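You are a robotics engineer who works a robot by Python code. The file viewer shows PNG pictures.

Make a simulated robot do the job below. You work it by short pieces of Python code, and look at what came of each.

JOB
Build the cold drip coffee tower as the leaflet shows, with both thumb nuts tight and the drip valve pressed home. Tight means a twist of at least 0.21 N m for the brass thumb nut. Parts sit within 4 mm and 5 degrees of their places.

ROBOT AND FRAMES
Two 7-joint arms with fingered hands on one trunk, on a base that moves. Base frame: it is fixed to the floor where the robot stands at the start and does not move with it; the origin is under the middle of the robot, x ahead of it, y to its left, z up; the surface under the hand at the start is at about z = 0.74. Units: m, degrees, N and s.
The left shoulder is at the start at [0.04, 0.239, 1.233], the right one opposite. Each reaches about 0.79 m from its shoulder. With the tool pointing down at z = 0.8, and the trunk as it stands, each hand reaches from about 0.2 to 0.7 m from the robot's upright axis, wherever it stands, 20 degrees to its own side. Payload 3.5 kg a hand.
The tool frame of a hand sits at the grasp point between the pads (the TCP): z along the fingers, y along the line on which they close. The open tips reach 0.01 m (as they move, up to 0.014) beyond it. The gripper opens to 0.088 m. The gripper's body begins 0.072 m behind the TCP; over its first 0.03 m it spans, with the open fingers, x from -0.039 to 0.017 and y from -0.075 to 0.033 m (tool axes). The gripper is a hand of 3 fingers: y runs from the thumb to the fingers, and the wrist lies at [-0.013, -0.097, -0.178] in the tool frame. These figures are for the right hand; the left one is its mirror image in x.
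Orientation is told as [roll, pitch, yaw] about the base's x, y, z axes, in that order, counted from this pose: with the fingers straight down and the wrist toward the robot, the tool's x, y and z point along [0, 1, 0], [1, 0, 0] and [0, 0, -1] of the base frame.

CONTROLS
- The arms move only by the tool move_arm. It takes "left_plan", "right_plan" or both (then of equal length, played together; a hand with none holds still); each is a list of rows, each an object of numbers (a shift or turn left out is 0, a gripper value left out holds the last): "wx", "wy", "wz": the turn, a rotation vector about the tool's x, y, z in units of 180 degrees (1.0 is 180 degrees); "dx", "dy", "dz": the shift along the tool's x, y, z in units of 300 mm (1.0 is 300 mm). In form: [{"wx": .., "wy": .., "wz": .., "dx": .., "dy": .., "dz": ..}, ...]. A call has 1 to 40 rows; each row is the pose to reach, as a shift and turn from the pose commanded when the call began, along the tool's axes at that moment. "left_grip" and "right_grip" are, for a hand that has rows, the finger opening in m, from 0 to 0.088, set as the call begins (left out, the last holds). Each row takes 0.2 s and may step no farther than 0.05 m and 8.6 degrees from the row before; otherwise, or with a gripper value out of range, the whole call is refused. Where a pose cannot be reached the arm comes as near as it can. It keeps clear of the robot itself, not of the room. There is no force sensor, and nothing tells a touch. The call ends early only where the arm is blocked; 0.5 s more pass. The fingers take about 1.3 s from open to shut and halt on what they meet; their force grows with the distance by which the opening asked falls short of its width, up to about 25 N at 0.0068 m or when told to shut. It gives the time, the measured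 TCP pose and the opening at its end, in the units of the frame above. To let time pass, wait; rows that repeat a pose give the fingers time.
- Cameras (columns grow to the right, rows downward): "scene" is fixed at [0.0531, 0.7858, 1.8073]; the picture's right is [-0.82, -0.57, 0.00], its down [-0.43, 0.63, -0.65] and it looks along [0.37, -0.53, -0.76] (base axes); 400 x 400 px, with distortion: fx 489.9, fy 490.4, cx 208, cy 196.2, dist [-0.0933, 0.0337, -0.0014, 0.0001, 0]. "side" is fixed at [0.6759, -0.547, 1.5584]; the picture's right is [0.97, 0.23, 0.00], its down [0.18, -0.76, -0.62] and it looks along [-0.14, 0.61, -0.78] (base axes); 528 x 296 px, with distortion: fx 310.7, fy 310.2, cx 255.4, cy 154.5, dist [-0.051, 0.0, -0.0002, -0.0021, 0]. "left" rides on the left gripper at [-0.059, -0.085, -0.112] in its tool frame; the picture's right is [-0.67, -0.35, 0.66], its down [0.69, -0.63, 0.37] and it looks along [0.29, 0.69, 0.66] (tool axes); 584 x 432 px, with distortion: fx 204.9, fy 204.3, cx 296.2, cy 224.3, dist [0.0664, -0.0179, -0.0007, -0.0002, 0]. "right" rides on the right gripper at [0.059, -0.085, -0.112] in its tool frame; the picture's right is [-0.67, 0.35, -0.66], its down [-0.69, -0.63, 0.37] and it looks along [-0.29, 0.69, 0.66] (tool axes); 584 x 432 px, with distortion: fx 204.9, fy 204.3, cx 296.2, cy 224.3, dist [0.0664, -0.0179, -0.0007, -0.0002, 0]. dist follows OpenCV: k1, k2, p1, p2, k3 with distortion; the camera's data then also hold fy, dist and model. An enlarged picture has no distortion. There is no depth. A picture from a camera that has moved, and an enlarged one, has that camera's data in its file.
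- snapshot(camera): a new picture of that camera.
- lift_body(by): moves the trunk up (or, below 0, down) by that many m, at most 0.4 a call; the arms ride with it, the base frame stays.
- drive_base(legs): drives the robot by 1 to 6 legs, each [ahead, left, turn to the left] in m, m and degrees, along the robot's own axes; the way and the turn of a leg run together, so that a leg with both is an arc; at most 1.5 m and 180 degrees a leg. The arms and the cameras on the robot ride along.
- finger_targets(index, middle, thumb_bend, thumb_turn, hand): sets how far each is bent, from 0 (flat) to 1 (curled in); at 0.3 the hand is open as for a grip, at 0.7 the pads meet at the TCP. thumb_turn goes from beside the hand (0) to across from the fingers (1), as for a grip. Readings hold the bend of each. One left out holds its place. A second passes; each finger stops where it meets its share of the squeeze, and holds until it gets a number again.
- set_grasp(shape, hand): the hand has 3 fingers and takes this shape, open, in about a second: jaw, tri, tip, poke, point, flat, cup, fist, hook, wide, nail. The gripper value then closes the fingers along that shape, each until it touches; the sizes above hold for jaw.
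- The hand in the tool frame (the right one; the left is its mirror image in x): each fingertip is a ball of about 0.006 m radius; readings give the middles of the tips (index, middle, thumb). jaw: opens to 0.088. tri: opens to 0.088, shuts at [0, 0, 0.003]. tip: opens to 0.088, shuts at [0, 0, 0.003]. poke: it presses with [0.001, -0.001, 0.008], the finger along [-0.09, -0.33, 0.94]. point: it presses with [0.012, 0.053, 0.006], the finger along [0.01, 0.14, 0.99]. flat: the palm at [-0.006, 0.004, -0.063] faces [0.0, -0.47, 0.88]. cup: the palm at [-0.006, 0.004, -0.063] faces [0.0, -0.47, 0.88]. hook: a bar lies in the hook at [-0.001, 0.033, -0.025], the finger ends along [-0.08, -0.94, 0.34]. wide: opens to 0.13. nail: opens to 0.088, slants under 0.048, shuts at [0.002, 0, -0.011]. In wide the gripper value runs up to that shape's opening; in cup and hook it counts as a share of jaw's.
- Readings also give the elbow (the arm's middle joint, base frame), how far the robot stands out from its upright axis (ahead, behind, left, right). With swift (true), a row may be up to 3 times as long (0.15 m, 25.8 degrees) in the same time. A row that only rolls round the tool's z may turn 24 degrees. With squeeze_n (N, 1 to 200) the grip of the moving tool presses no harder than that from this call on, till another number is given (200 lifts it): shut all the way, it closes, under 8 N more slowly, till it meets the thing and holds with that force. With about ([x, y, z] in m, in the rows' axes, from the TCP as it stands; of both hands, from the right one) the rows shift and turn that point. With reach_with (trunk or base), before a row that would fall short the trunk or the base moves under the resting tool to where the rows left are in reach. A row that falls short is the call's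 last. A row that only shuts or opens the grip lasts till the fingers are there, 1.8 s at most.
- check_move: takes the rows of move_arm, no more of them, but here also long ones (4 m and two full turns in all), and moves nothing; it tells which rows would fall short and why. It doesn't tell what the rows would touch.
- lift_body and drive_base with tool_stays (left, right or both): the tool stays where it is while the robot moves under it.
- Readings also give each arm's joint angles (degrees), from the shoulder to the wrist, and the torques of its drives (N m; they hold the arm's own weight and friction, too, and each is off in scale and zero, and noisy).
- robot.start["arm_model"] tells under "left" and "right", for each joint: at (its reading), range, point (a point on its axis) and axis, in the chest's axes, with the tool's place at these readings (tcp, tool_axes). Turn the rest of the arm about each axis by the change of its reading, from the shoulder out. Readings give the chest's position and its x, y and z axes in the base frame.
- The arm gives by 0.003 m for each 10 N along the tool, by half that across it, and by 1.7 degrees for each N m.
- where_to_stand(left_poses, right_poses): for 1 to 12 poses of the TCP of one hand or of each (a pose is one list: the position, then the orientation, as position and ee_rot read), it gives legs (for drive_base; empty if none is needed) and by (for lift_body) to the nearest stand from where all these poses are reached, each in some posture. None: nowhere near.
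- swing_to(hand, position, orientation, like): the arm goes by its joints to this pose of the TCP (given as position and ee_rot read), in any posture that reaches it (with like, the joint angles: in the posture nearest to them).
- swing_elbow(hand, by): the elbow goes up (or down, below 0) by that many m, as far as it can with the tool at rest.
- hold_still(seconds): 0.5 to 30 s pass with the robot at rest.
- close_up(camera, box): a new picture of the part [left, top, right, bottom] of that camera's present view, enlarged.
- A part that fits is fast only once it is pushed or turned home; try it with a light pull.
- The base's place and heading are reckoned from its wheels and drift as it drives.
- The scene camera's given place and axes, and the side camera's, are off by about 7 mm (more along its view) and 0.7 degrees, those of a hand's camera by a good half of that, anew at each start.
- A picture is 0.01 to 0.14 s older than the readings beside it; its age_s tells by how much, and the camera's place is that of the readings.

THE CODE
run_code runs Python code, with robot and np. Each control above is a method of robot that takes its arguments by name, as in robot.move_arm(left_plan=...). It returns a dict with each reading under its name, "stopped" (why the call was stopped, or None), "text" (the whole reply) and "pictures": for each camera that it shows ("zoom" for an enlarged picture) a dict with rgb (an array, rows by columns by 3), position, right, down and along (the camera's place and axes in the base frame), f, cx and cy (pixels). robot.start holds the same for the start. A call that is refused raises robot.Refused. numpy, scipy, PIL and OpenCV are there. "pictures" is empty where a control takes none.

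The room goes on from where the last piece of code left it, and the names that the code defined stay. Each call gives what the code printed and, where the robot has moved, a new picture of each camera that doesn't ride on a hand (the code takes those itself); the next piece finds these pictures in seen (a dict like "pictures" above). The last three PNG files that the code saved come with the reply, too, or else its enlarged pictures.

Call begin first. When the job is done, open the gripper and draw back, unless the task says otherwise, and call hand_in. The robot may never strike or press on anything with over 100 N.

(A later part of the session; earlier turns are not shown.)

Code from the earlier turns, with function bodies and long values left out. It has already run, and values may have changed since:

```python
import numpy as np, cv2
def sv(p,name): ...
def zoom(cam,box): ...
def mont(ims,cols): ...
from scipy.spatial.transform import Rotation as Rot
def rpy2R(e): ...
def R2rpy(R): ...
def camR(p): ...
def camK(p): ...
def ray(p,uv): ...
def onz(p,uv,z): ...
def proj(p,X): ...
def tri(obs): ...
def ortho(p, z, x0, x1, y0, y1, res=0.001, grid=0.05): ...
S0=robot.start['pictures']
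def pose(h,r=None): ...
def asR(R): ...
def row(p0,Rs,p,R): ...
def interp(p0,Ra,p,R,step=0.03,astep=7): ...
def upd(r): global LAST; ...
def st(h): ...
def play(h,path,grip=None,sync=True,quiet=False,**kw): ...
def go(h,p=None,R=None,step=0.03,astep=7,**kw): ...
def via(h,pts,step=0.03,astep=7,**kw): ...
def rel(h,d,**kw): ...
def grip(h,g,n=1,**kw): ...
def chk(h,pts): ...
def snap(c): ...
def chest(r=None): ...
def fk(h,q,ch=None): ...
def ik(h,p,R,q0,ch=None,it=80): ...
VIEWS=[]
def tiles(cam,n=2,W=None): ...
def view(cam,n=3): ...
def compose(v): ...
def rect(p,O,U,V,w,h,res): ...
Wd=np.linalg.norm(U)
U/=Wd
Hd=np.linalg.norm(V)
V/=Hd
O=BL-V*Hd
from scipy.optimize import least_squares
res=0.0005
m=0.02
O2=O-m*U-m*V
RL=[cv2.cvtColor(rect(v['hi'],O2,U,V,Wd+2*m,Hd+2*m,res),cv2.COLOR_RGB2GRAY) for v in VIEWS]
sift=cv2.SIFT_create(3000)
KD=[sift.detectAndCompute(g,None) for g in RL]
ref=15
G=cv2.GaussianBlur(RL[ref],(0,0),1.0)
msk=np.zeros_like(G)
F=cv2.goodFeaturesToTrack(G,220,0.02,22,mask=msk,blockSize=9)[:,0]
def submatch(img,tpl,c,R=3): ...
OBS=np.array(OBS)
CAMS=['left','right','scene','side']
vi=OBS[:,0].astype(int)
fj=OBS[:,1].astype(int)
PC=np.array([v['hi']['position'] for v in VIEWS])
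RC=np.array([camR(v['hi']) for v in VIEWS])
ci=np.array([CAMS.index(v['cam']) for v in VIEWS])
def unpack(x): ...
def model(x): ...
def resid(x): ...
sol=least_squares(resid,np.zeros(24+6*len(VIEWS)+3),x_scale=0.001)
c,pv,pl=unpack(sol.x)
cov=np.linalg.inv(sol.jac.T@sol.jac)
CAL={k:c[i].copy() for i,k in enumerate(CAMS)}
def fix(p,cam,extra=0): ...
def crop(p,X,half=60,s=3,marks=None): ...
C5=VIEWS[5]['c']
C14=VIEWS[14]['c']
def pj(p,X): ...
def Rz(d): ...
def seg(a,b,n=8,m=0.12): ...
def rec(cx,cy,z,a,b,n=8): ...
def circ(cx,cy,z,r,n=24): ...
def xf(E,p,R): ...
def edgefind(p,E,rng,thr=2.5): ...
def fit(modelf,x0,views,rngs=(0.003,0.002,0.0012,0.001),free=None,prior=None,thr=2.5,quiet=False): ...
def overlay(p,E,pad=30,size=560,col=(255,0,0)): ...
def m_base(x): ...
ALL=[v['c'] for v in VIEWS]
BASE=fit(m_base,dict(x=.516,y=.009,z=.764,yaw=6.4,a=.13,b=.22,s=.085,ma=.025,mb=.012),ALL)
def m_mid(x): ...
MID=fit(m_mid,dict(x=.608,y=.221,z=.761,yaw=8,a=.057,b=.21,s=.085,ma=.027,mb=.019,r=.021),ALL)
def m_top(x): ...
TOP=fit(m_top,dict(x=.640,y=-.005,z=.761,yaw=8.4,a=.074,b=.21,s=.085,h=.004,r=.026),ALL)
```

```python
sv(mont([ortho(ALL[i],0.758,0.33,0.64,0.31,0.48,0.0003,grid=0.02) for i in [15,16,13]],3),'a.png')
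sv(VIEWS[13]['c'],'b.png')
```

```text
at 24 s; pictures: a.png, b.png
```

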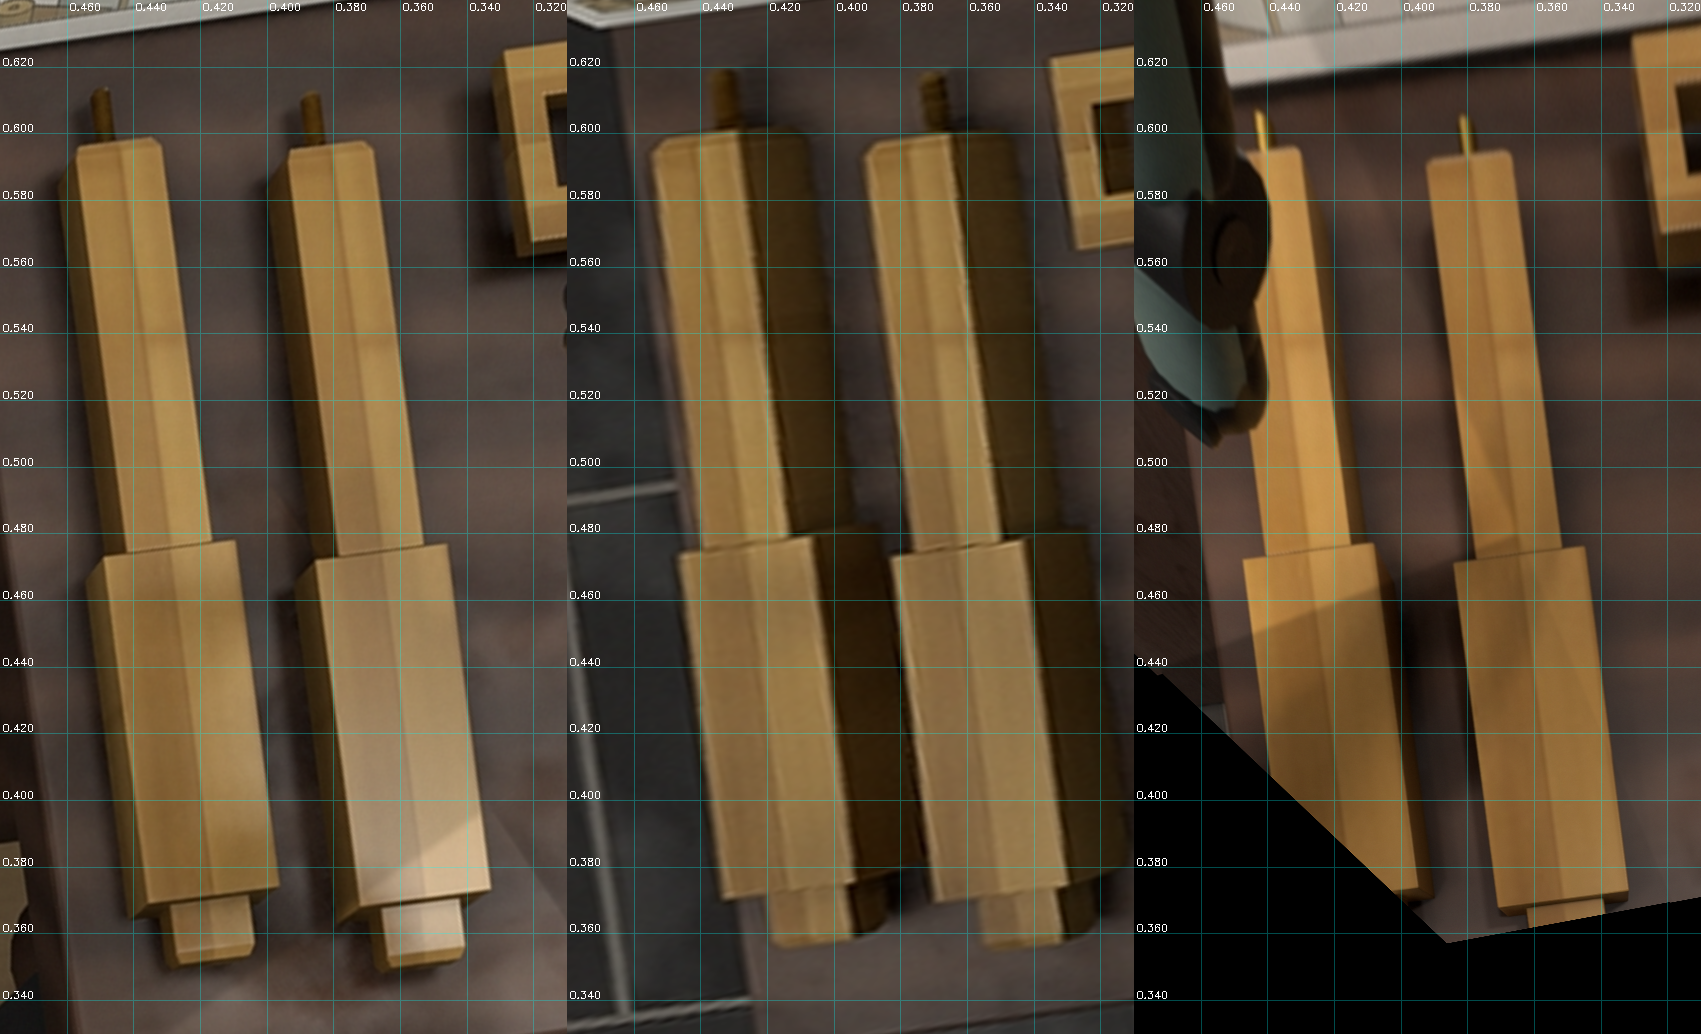

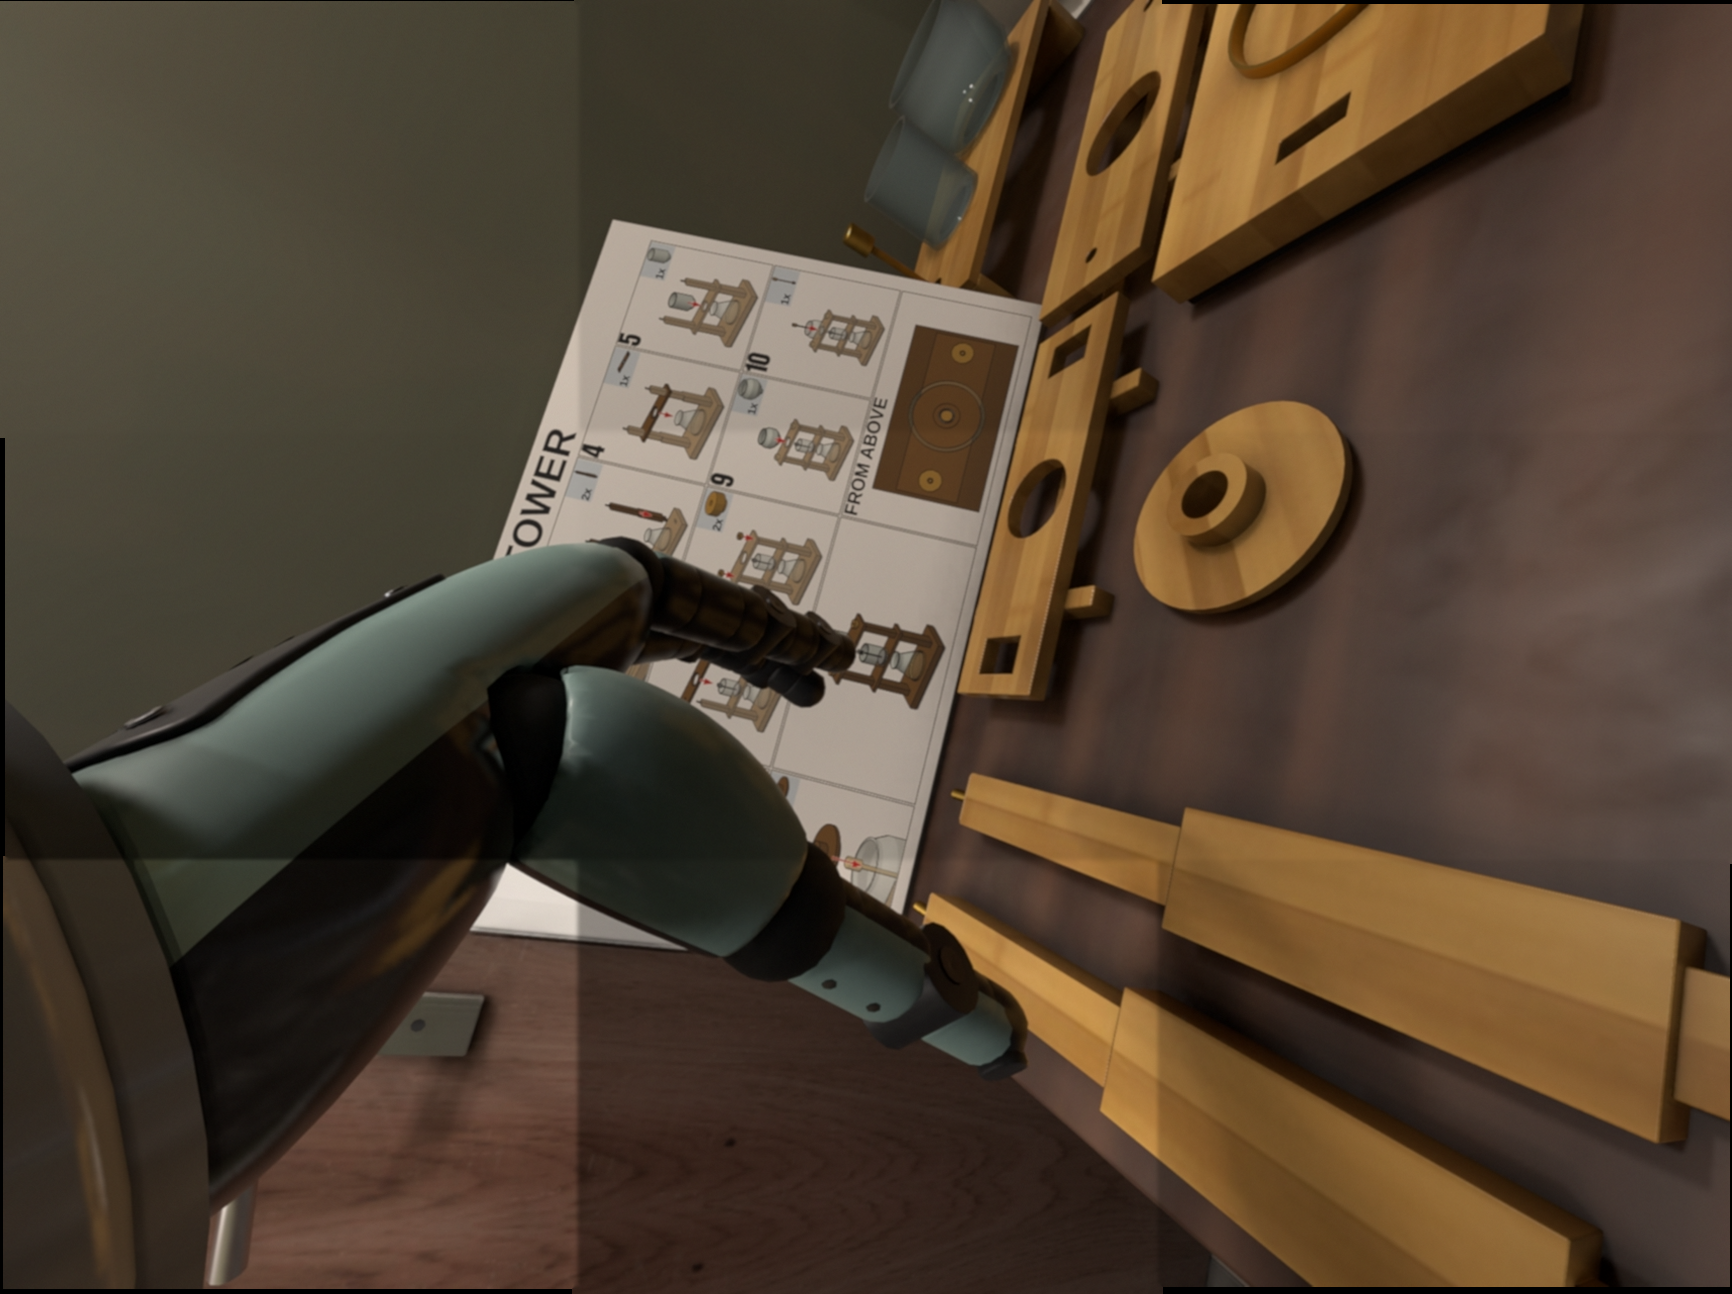

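```python
_edgefind0=edgefind
def edgefind(p,E,rng,thr=2.5):
    if E.shape[1]==6: return _edgefind0(p,E,rng,thr)
    idx=np.where(E[:,6]>0.5)[0]
    if len(idx)==0: return np.zeros((0,6))
    m=_edgefind0(p,E[idx,:6],rng,thr); m[:,0]=idx[m[:,0].astype(int)]; return m
def xf(E,p,R): return np.c_[E[:,:3]@R.T+p,E[:,3:6]@R.T,E[:,6:]]
def boxedges(lo,hi,ns=(4,4,8)):
    out=[]
    for ax in range(3):
        o=[a for a in range(3) if a!=ax]
        for s1 in (lo,hi):
            for s2 in (lo,hi):
                a=np.zeros(3); a[o[0]]=s1[o[0]]; a[o[1]]=s2[o[1]]; b=a.copy(); a[ax]=lo[ax]; b[ax]=hi[ax]
                out.append(seg(a,b,ns[ax],0.15))
    return np.vstack(out)
def visible(P,cam,boxes):
    d=cam-P; L=np.linalg.norm(d,axis=1); d=d/L[:,None]; vis=np.ones(len(P),bool)
    for lo,hi in boxes:
        lo=np.array(lo)+1e-5;hi=np.array(hi)-1e-5
        t1=(lo-P)/(d+1e-12);t2=(hi-P)/(d+1e-12); tn=np.minimum(t1,t2).max(1); tf=np.maximum(t1,t2).min(1)
        vis&=~((tn<tf)&(tf>2e-4))
    return vis
def cylsil(cam,z0,z1,r0,r1=None,n=4,c=(0,0)):
    r1=r0 if r1 is None else r1
    d=cam[:2]-np.array(c); D=np.linalg.norm(d); a=np.arctan2(d[1],d[0]); k=(r1-r0)/(z1-z0)
    b=np.arccos(np.clip((r0+k*(cam[2]-z0))/D,-1,1)); out=[]
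    for s in (1,-1):
        u=np.array([np.cos(a+s*b),np.sin(a+s*b)]); out.append(seg([*(c+u*r0),z0],[*(c+u*r1),z1],n,0.15))
    return np.vstack(out)
def objpose(x):
    R=Rot.from_rotvec(np.radians([x.get('rx',0),x.get('ry',0),x.get('rz',0)])).as_matrix()@x['R0'] if 'R0' in x else Rz(x.get('yaw',0))
    return np.array([x['x'],x['y'],x['z']]),R
def m_post(x,p):
    # post frame: x wide way, y thin way, z from the tenon shoulder to the stud
    o,R=objpose(x); cam=R.T@(p['position']-o)
    B=[((-x['w1']/2,-x['t1']/2,0),(x['w1']/2,x['t1']/2,x['L1'])),((-x['w2']/2,-x['t2']/2,x['L1']),(x['w2']/2,x['t2']/2,x['L2'])),((-x['w0']/2,-x['t0']/2,-x['L0']),(x['w0']/2,x['t0']/2,0))]
    E=np.vstack([boxedges(*B[0],(5,3,10)),boxedges(*B[1],(3,2,10)),boxedges(*B[2],(3,2,3)),cylsil(cam,x['L2'],x['L2']+x['Ls'],x['rs'])])
    v=visible(E[:,:3],cam,B)
    return xf(np.c_[E,v],o,R)
_fit0=fit
def fit(modelf,x0,views,free=None,quiet=False,**kw):
    x=_fit0(modelf,x0,views,free=free or [k for k in x0 if k!='R0'],quiet=True,**kw)
    if not quiet:
        print({k:round(float(v),4) for k,v in x.items() if k!='R0' and (free is None or k in free)})
        o=[]
        for p in views:
            E=modelf(x,p) if modelf.__code__.co_argcount==2 else modelf(x); m=edgefind(p,E,0.001)
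            if len(m): o.append((len(m),round(float(np.median(np.abs(((pj(p,E[m[:,0].astype(int),:3])-m[:,1:3])*m[:,3:5]).sum(1)/m[:,5]*1000))),2)))
        print('  n,res',o)
    return x
def show(modelf,x,views,name='a.png',cols=3,**kw):
    ims=[]
    for p in views:
        E=modelf(x,p) if modelf.__code__.co_argcount==2 else modelf(x)
        if E.shape[1]>6: E=E[E[:,6]>.5]
        ims.append(overlay(p,E,**kw))
    sv(mont(ims,cols),name)
PD=dict(w1=.040,t1=.018,L1=.104,w2=.026,t2=.018,L2=.226,w0=.024,t0=.010,L0=.017,Ls=.018,rs=.003)
Rl=Rz(7.3)@np.array([[0,1,0],[0,0,1],[1,0,0.]]).T
PV=[ALL[i] for i in [1,3,5,9,11,13,14,15,16]]
fr=['x','y','z','rz']+[k for k in PD if k!='Ls']
PA=fit(m_post,dict(x=.371,y=.352,z=.749,rz=0,R0=Rl,**PD),PV,free=fr,rngs=(.002,.0015,.001))
PB=fit(m_post,dict(x=.372,y=.415,z=.749,rz=0,R0=Rl,**PD),PV,free=fr,rngs=(.002,.0015,.001))
show(m_post,PA,[ALL[i] for i in [9,14,15,16]],cols=2,size=800)
```

```text
{'x': 0.3712, 'y': 0.3518, 'z': 0.7472, 'rz': -0.0352, 'w1': 0.04, 't1': 0.0181, 'L1': 0.1047, 'w2': 0.0261, 't2': 0.0178, 'L2': 0.2281, 'w0': 0.0237, 't0': 0.0096, 'L0': 0.0181, 'rs': 0.0028}
  n,res [(114, 0.15), (102, 0.23), (49, 0.08), (82, 0.15), (61, 0.08), (84, 0.18), (95, 0.11), (104, 0.19), (107, 0.19)]
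{'x': 0.3722, 'y': 0.4155, 'z': 0.7474, 'rz': -0.0492, 'w1': 0.0399, 't1': 0.0178, 'L1': 0.105, 'w2': 0.026, 't2': 0.0177, 'L2': 0.2281, 'w0': 0.0237, 't0': 0.0095, 'L0': 0.018, 'rs': 0.0027}
  n,res [(86, 0.17), (84, 0.3), (25, 0.15), (67, 0.12), (49, 0.16), (62, 0.14), (66, 0.12), (110, 0.13), (106, 0.3)]
at 24 s; pictures: a.png
```

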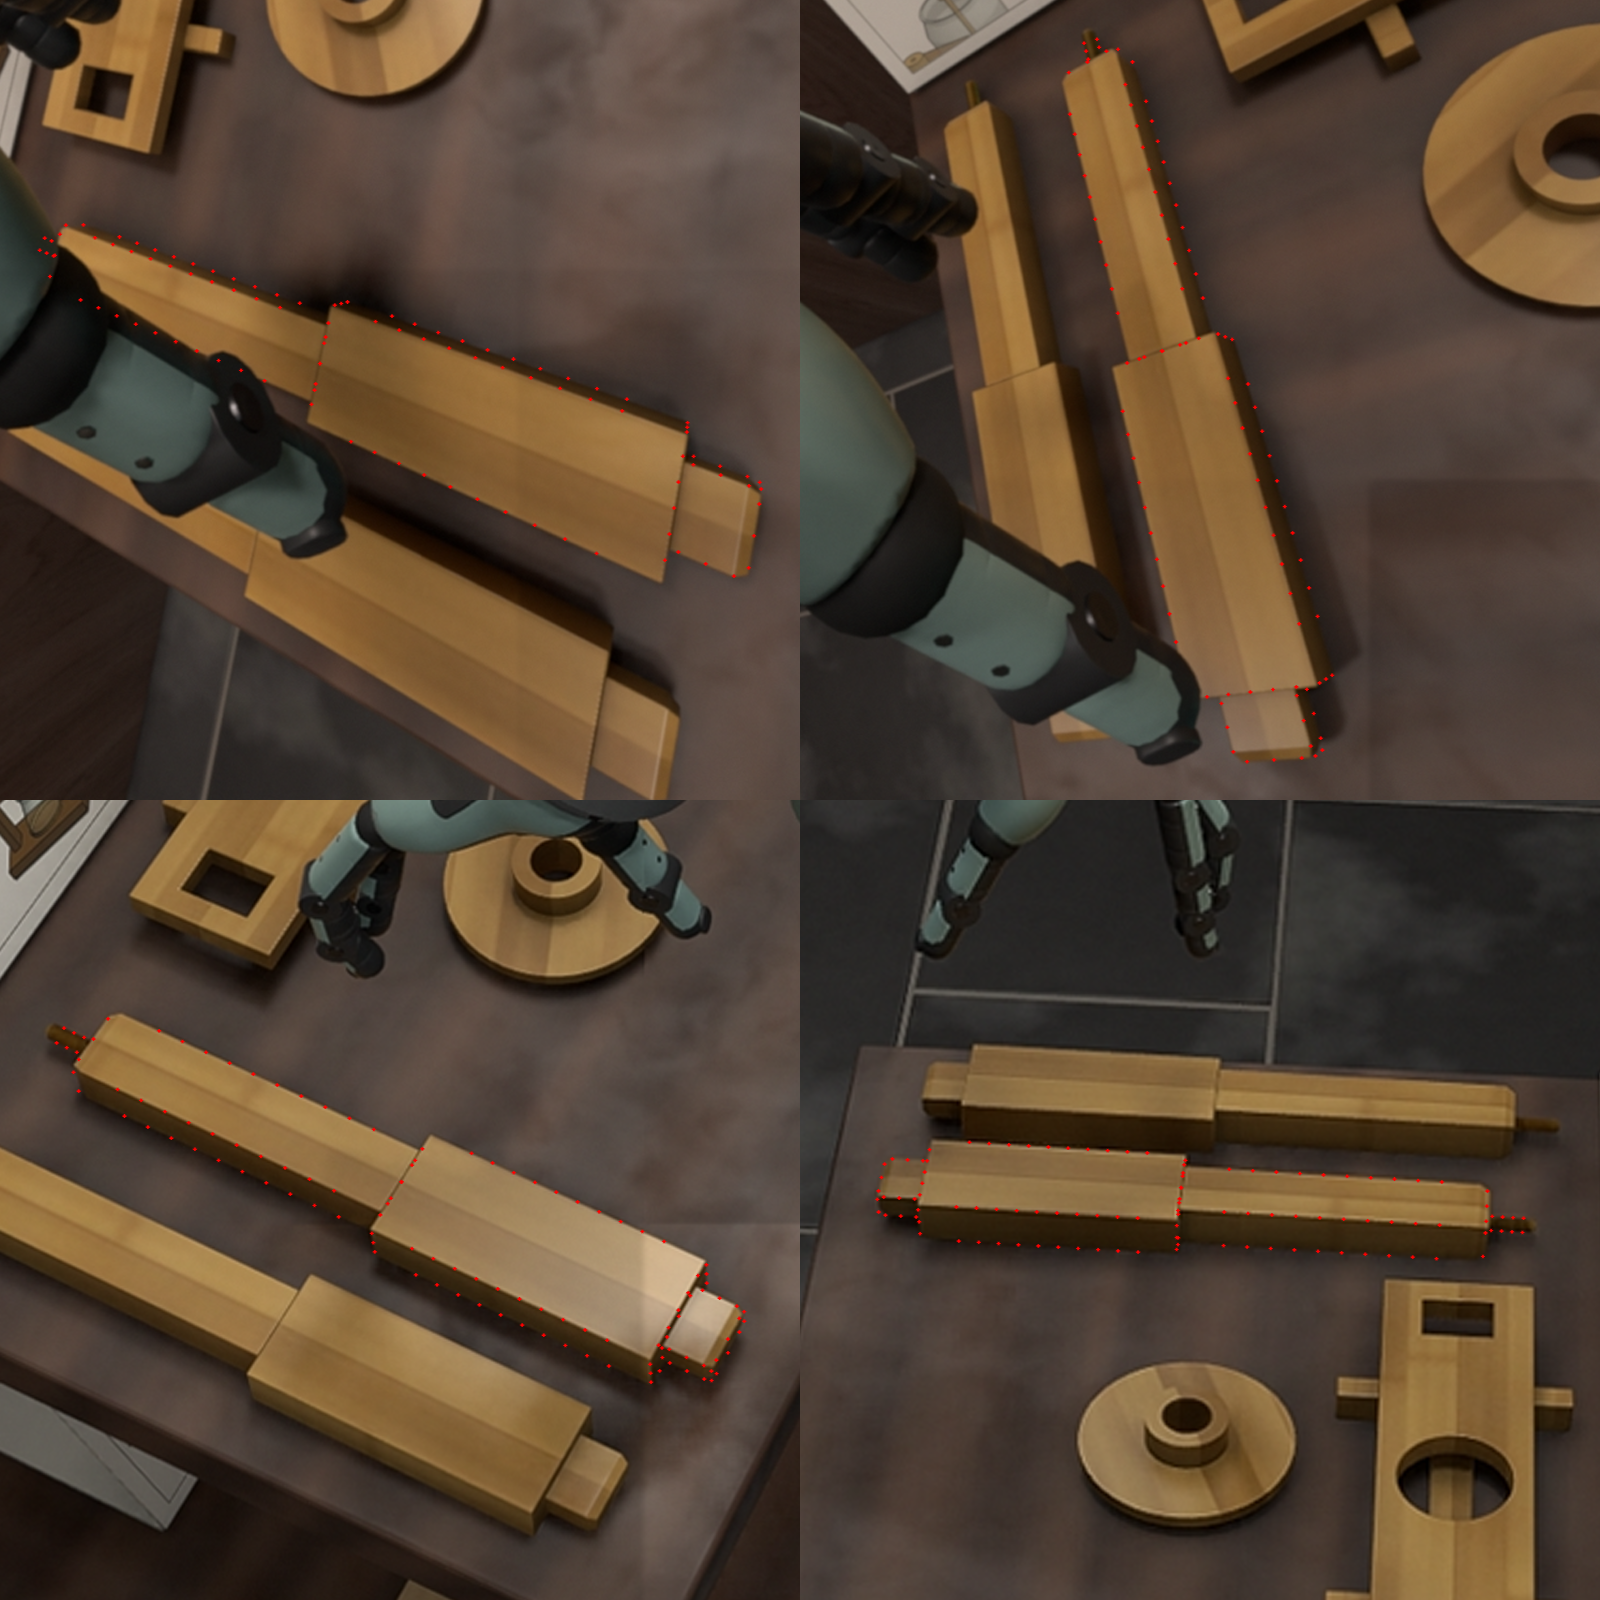

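```python
PD=dict(w1=.040,t1=.018,L1=.105,w2=.026,t2=.018,L2=.228,w0=.024,t0=.010,L0=.018,Ls=.018,rs=.003); TZ=0.7382
def view(cam,n=3):
    v=dict(cam=cam,full=snap(cam),tiles=tiles(cam,n),id=len(VIEWS))
    if cam in('left','right'): v['pose']=pose(cam)
    v['hi']=compose(v); v['c']=fix(v['hi'],cam); del v['tiles']; VIEWS.append(v); return v['c']
def look(cam,X,size=0.1,n=1):
    # enlarged, calibrated picture round a point (or points) in the room
    if cam in('left','right'):
        p,R=pose(cam); s=1 if cam=='right' else -1
        p0=dict(FULL[cam]); p0['position']=p+R@HC[cam][0]; p0['right'],p0['down'],p0['along']=(R@HC[cam][1]).T
    else: p0=FULL[cam]
    p0=fix(p0,cam); X=np.atleast_2d(np.array(X,float)); u=proj(p0,X); d=np.linalg.norm(X-p0['position'],axis=1).min()
    H,W=p0['rgb'].shape[:2]; h=size/2/d*p0['f']
    a=u.min(0)-h; b=u.max(0)+h; c=(a+b)/2; s=max((b-a)[0]/W,(b-a)[1]/H,1/6.0); s=min(s,1)
    c=np.clip(c,[s*W/2,s*H/2],[W-s*W/2,H-s*H/2])
    return fix(zoom(cam,[float(c[0]-s*W/2),float(c[1]-s*H/2),float(c[0]+s*W/2),float(c[1]+s*H/2)]),cam)
FULL={'left':VIEWS[14]['full'],'right':VIEWS[8]['full'],'scene':VIEWS[15]['full'],'side':VIEWS[16]['full']}
HC={}
for h,i in (('left',14),('right',8)):
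    p,R=VIEWS[i]['pose']; HC[h]=(R.T@(VIEWS[i]['full']['position']-p),R.T@camR(VIEWS[i]['full'])); print(HC[h])
go('right',[0.54,-0.30,0.90],[0,-5,-5]); A1=view('right')
go('right',[0.66,-0.13,0.90],[0,-15,-10]); A2=view('right')
sv(A1,'a.png'); sv(A2,'b.png')
```

```text
(array([-0.0586, -0.0857, -0.1113]), array([[-0.6694,  0.6862,  0.2847],
       [-0.3489, -0.6287,  0.695 ],
       [ 0.6558,  0.366 ,  0.6603]]))
(array([ 0.058 , -0.0854, -0.1094]), array([[-0.6695, -0.6862, -0.2844],
       [ 0.3501, -0.6292,  0.694 ],
       [-0.6551,  0.365 ,  0.6615]]))
right t 25.3 pos [ 0.5407 -0.3005  0.8979] rot [-0.1, -5.0, -4.9] gap 0.0877 err mm [ 0.7 -0.5 -2.1] deg [-0.1   0.01  0.09] q [22.2, 29.4, -8.0, 98.3, 41.9, -85.0, 47.7] stop None
right t 27.2 pos [ 0.659  -0.1288  0.8987] rot [0.4, -14.8, -10.5] gap 0.0877 err mm [-1.   1.2 -1.3] deg [ 0.42  0.13 -0.4 ] q [46.0, 10.5, -23.4, 65.7, 11.1, -70.7, 66.9] stop None
at 27 s; pictures: scene, side, a.png, b.png
```

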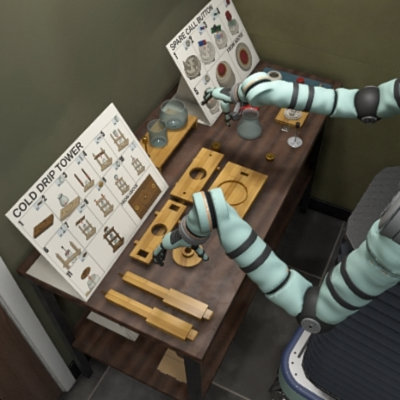

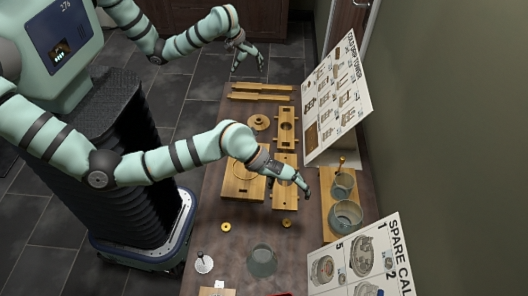

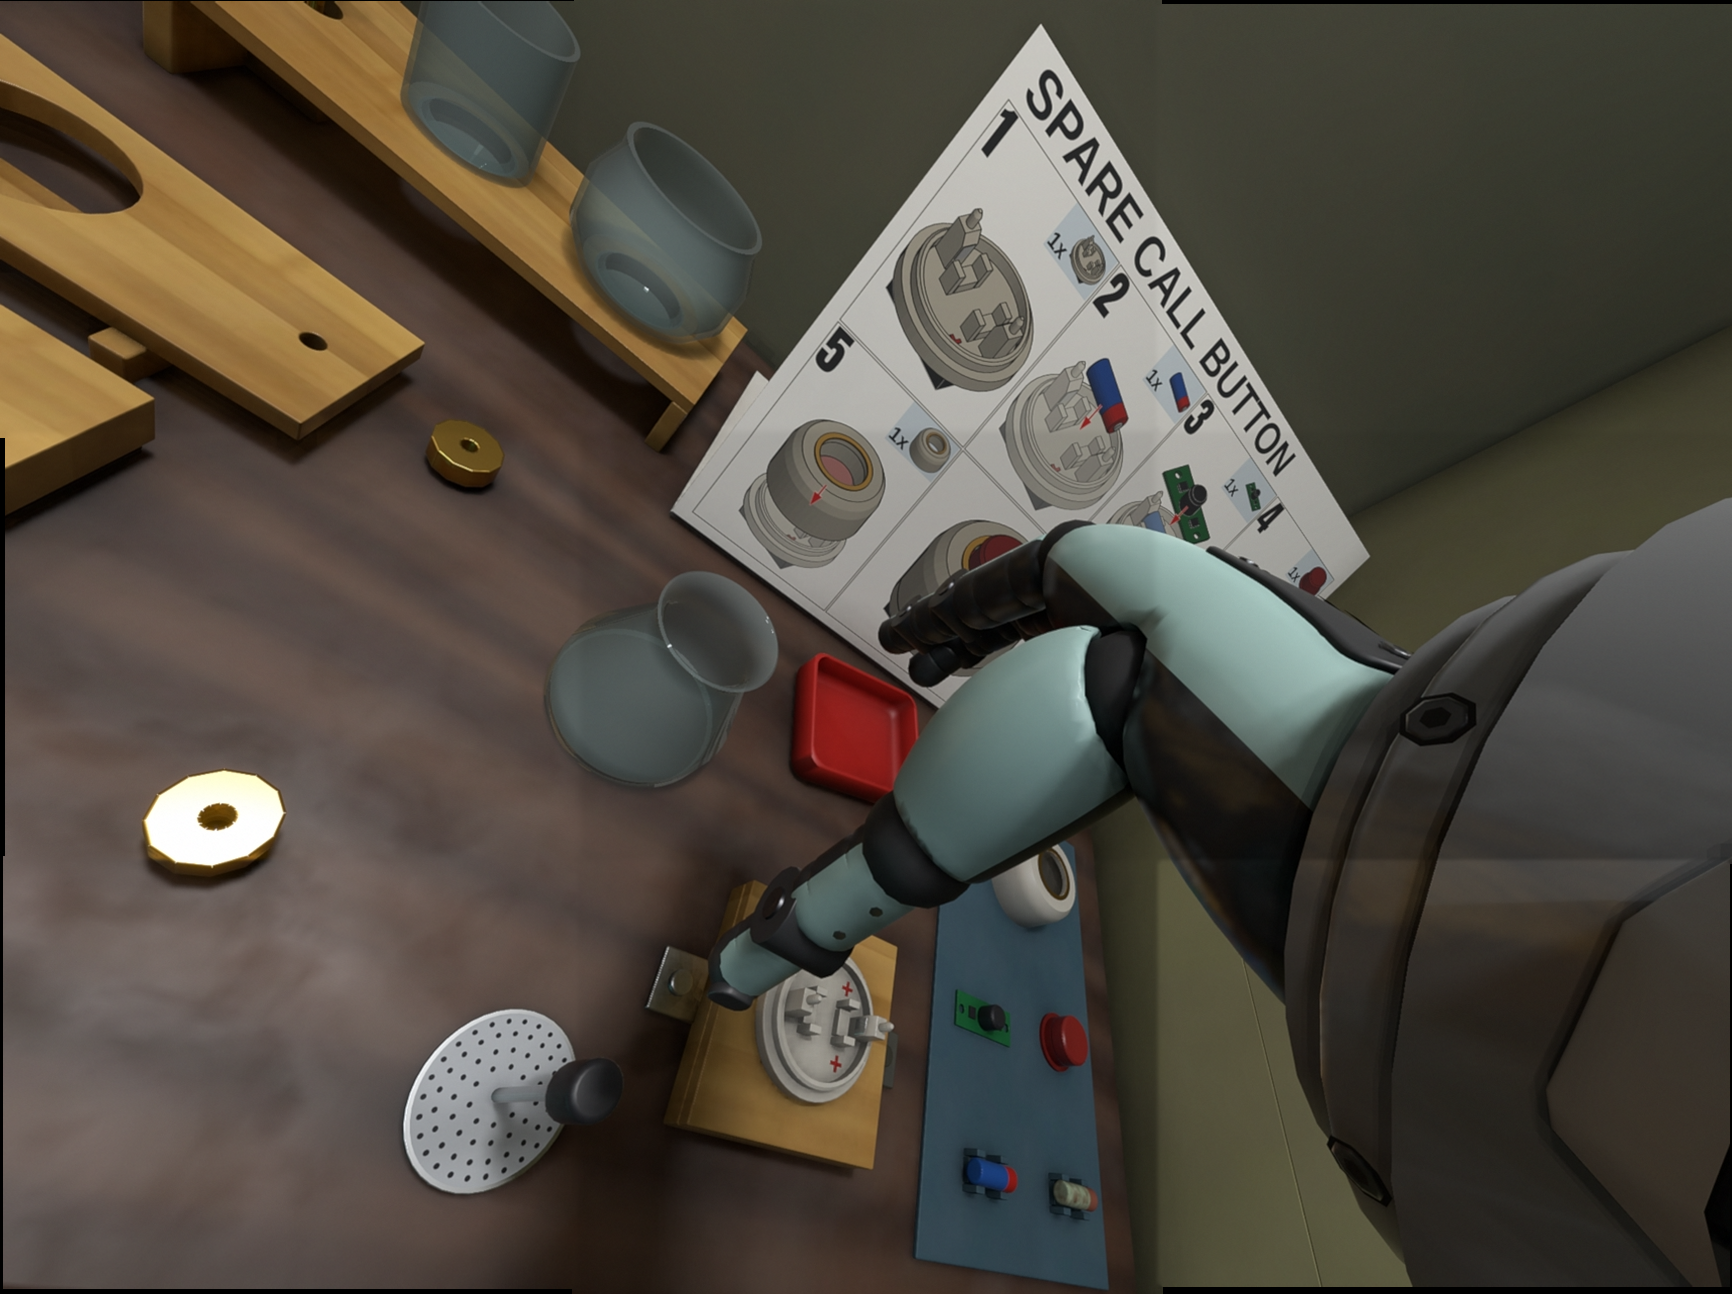

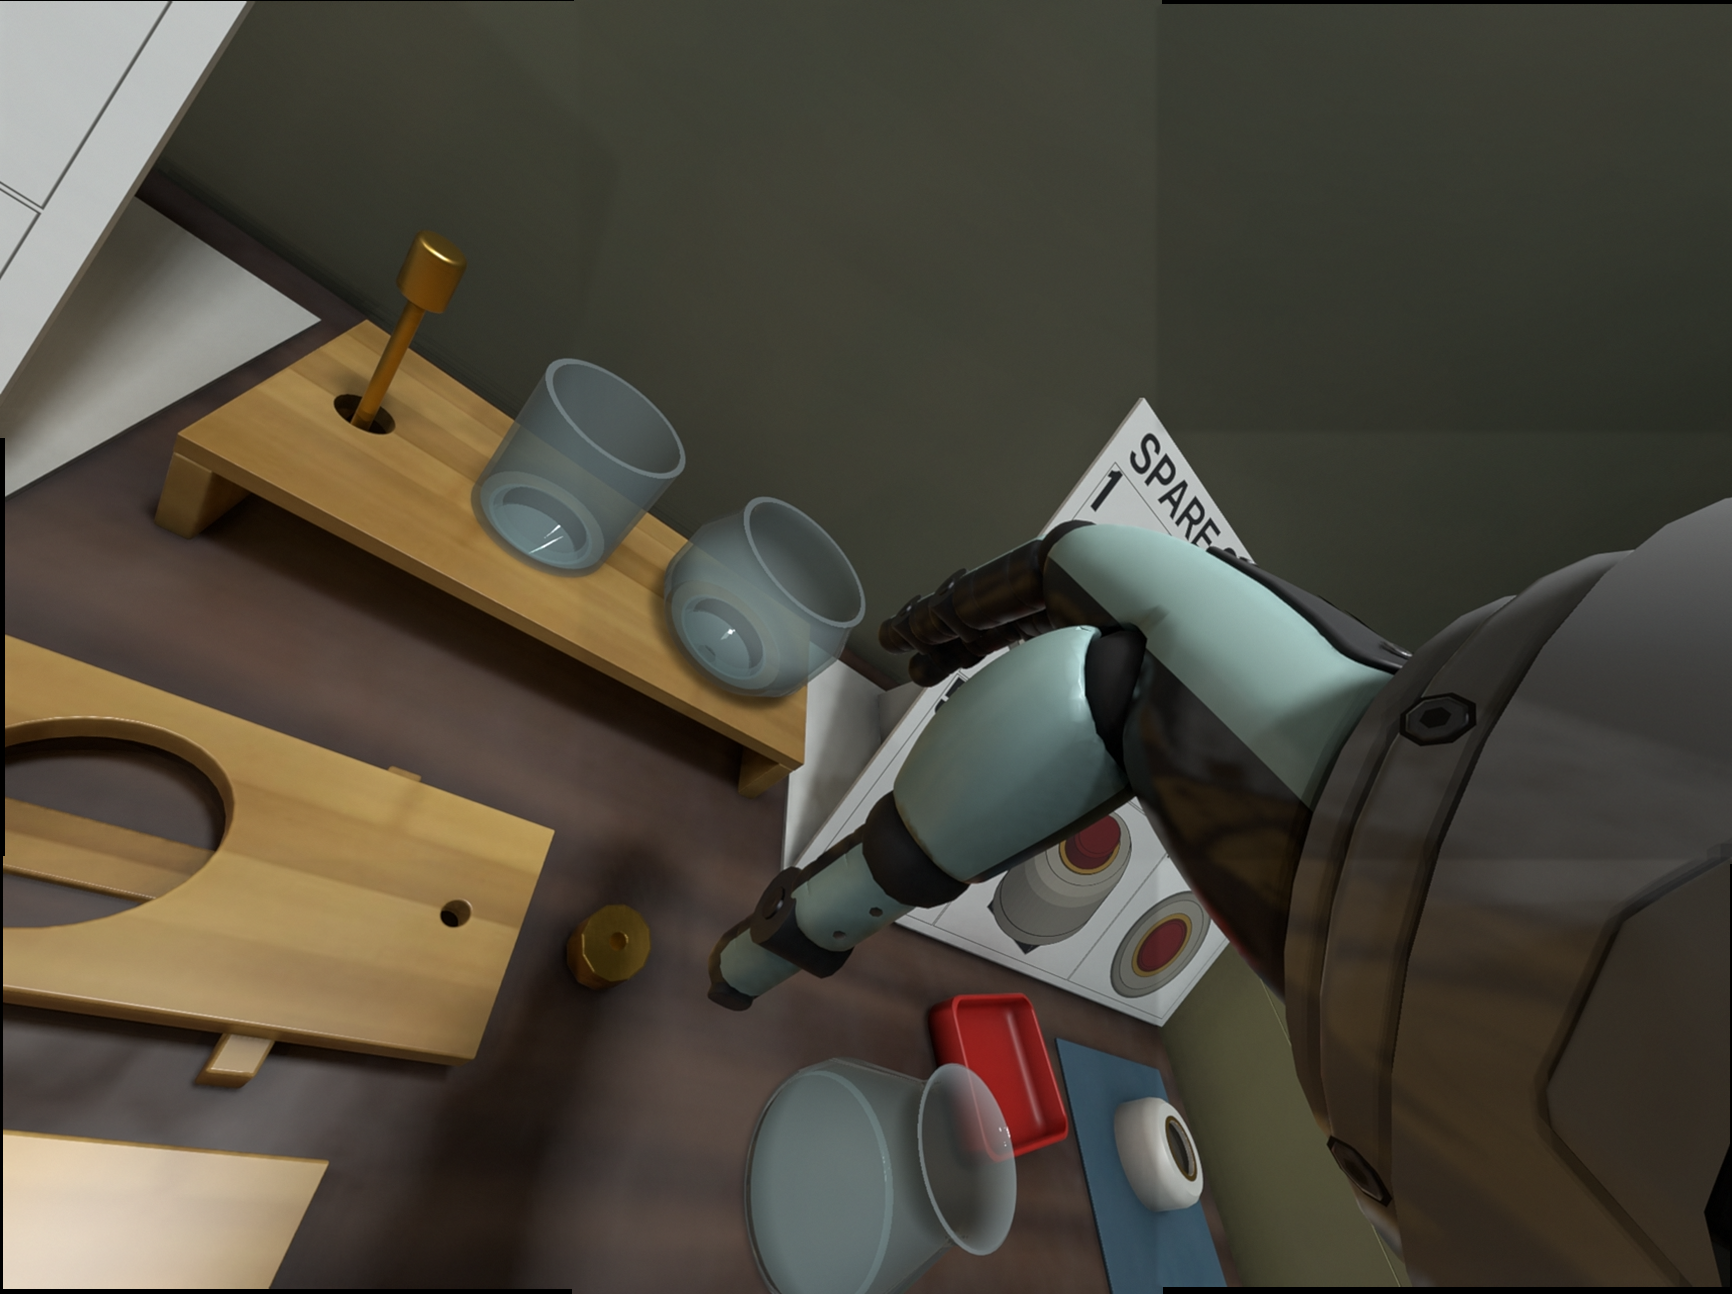

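```python
for v in VIEWS:
    if 'pose' in v:
        p,R=v['pose']; print(v['id'],v['cam'],(R.T@(v['full']['position']-p)*1000).round(1),np.degrees(Rot.from_matrix(R.T@camR(v['full'])@HC[v['cam']][1].T).as_rotvec()).round(2))
r=robot.snapshot(camera='right'); print(r['text'], r.keys())
r=upd(robot.hold_still(seconds=0.5)); st('right'); s=snap('right'); p,R=pose('right'); print(R.T@(s['position']-p)*1000)
r=upd(robot.hold_still(seconds=0.5)); st('right'); s=snap('right'); p,R=pose('right'); print(R.T@(s['position']-p)*1000)
print('carafe rim',tri([(A1,(717,631)),(A2,(967,1159))]))
print('nut1',tri([(A1,(469,445)),(A2,(619,940))]))
print('cyl rim',tri([(A2,(615,417)),(VIEWS[16]['c'],pj(VIEWS[16]['c'],onz(fix(S0['side'],'side'),(345,179),0.83))[0])]))
print('bowl rim',tri([(A1,(694,188)),(A2,(804,562))]))
```

```text
0 right [  58.1  -85.1 -111.4] [-0.07  0.06  0.06]
1 left [ -57.9  -86.6 -110.8] [-0.01 -0.11 -0.12]
2 right [  57.8  -84.4 -110.8] [-0.06  0.05  0.12]
3 right [  58.1  -85.9 -111.3] [-0.07 -0.14 -0.11]
4 right [  58.7  -85.2 -111.1] [-0.06 -0.05  0.1 ]
5 right [  58.4  -86.9 -111.8] [-0.15 -0.04  0.13]
6 right [  58.2  -84.5 -110.7] [-0.04 -0.06  0.06]
7 right [  58.   -84.7 -110.6] [-0.16  0.06 -0.1 ]
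8 right [  58.   -85.4 -109.4] [0. 0. 0.]
9 left [ -57.6  -87.9 -112.6] [ 0.02  0.11 -0.01]
10 left [ -57.9  -85.5 -110.8] [-0.12 -0.   -0.03]
11 left [ -57.7  -85.5 -111.5] [-0.13 -0.12 -0.13]
12 left [ -59.   -85.4 -111.5] [-0.01  0.06 -0.1 ]
13 left [ -57.8  -85.6 -110.8] [ 0.01  0.05 -0.02]
14 left [ -58.6  -85.7 -111.3] [0. 0. 0.]
17 right [  59.5  -85.6 -110.7] [-0.05 -0.04  0.02]
18 right [  58.6  -84.3 -112.1] [-0.06 -0.03 -0.04]
taken dict_keys(['stopped', 'text', 'taken', 'pictures'])
right t 27.7 pos [ 0.6586 -0.1289  0.899 ] rot [0.4, -14.8, -10.5] gap 0.0877 err mm [-0.4 -0.1  0.3] deg [0. 0. 0.] q [45.9, 10.5, -23.4, 65.9, 11.2, -70.7, 66.8] stop None
[  58.3901  -85.2989 -111.9106]
right t 28.2 pos [ 0.6608 -0.1282  0.8987] rot [0.4, -14.8, -10.5] gap 0.0877 err mm [1.8 0.6 0. ] deg [0. 0. 0.] q [45.9, 10.5, -23.4, 65.9, 11.2, -70.7, 66.8] stop None
[  57.0919  -87.2502 -112.7455]
carafe rim (array([ 0.6218, -0.2695,  0.8171]), [0.4, 0.4])
nut1 (array([ 0.6708, -0.1462,  0.7553]), [1.0, 1.0])
cyl rim (array([ 0.8083, -0.0304,  0.8495]), [1.6, 1.6])
bowl rim (array([ 0.8177, -0.1282,  0.849 ]), [0.7, 0.7])
at 28 s; pictures: scene, side
```

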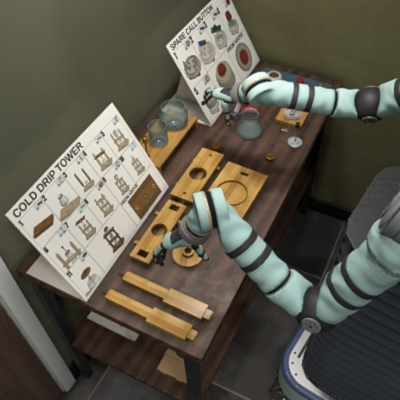

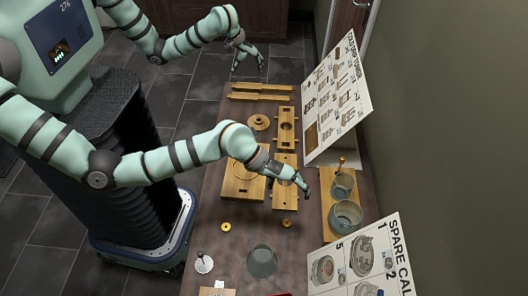

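```python
for h in ('left','right'):
    vv=[v for v in VIEWS if v['cam']==h]
    HC[h]=(np.mean([v['pose'][1].T@(v['full']['position']-v['pose'][0]) for v in vv],0),Rot.from_matrix([v['pose'][1].T@camR(v['full']) for v in vv]).mean().as_matrix())
m_=(HC['left'][0]*[-1,1,1]+HC['right'][0])/2; HC['right']=(m_,HC['right'][1]); HC['left']=(m_*[-1,1,1],HC['left'][1]); print(m_)
def tcp_from(p,h):
    R=camR(p)@HC[h][1].T; return np.array(p['position'])-R@HC[h][0],R
def tcp(h): return tcp_from(snap(h),h)
print(tcp('right')[0]); upd(robot.hold_still(seconds=0.5)); print(tcp('right')[0])
def m_rim(x): 
    o,R=objpose(x); return xf(np.vstack([circ(0,0,0,x['r'],40)]),o,R)
def upright(p,X,half=0.06,res=0.0002,grid=0.01,zr=None):
    # picture on the upright plane through X that faces the camera
    X=np.array(X,float); d=X-p['position']; d[2]=0; d/=np.linalg.norm(d); Uu=np.array([d[1],-d[0],0])
    z0,z1=zr or (X[2]-half,X[2]+half)
    im=rect(p,np.array([X[0],X[1],z1])-half*Uu,Uu,np.array([0,0,-1.]),2*half,z1-z0,res); ov=im.copy()
    for g in np.arange(np.ceil(z0/grid)*grid,z1,grid):
        r=int(round((z1-g)/res)); cv2.line(ov,(0,r),(im.shape[1],r),(0,255,255),1)
        for I in (im,ov): cv2.putText(I,'%.3f'%g,(2,r-2),0,0.35,(255,255,255),1)
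    for g in np.arange(-np.floor(half/grid)*grid,half,grid):
        c=int(round((g+half)/res)); cv2.line(ov,(c,0),(c,im.shape[0]),(0,255,255),1)
        for I in (im,ov): cv2.putText(I,'%d'%round(g*1000),(c+2,10),0,0.35,(255,255,255),1)
    return cv2.addWeighted(im,0.8,ov,0.2,0)
RV=[ALL[i] for i in [0,2,4,6,7,8,12,15,16]]+[A1,A2]
CAR=fit(m_rim,dict(x=.6218,y=-.2695,z=.817,r=.026),RV)
CYL=fit(m_rim,dict(x=.808,y=-.030,z=.849,r=.029),RV)
BOWL=fit(m_rim,dict(x=.8177,y=-.128,z=.849,r=.038),RV)
def P3(x): return np.array([x['x'],x['y'],x['z']])
sv(mont([upright(p,P3(x),zr=(.73,.87),res=.00022) for x,ps in [(CAR,[ALL[12],ALL[10],A1])] for p in ps]+[upright(ALL[13],P3(CYL),zr=(.73,.87),res=.00022),upright(ALL[13],P3(BOWL),zr=(.73,.87),res=.00022),upright(A1,P3(BOWL),zr=(.73,.87),res=.00022)],3),'a.png')
sv(mont([overlay(p,m_rim(x),size=400) for x in (CAR,CYL,BOWL) for p in (A2,ALL[8],ALL[15],ALL[16])],4),'b.png')
```

```text
[ 0.0582 -0.0856 -0.1112]
[ 0.6589 -0.1285  0.8998]
[ 0.659  -0.1285  0.8998]
{'x': 0.6245, 'y': -0.2702, 'z': 0.816, 'r': 0.027}
  n,res [(23, 0.21), (39, 0.42), (40, 0.28), (40, 0.05), (36, 0.24), (35, 0.22), (39, 0.23), (36, 0.06), (36, 0.08), (40, 0.28), (13, 0.67)]
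{'x': 0.81, 'y': -0.0319, 'z': 0.8482, 'r': 0.0279}
  n,res [(38, 0.18), (34, 0.27), (2, 0.62), (36, 0.23), (28, 0.17), (36, 0.21), (39, 0.26), (38, 0.41), (31, 0.59), (15, 0.52), (35, 0.23)]
{'x': 0.8225, 'y': -0.1291, 'z': 0.8482, 'r': 0.038}
  n,res [(30, 0.15), (14, 0.2), (2, 0.71), (4, 0.73), (5, 0.7), (35, 0.37), (30, 0.03), (31, 0.06), (38, 0.09), (37, 0.29), (21, 0.65)]
at 29 s; pictures: scene, side, a.png, b.png
```

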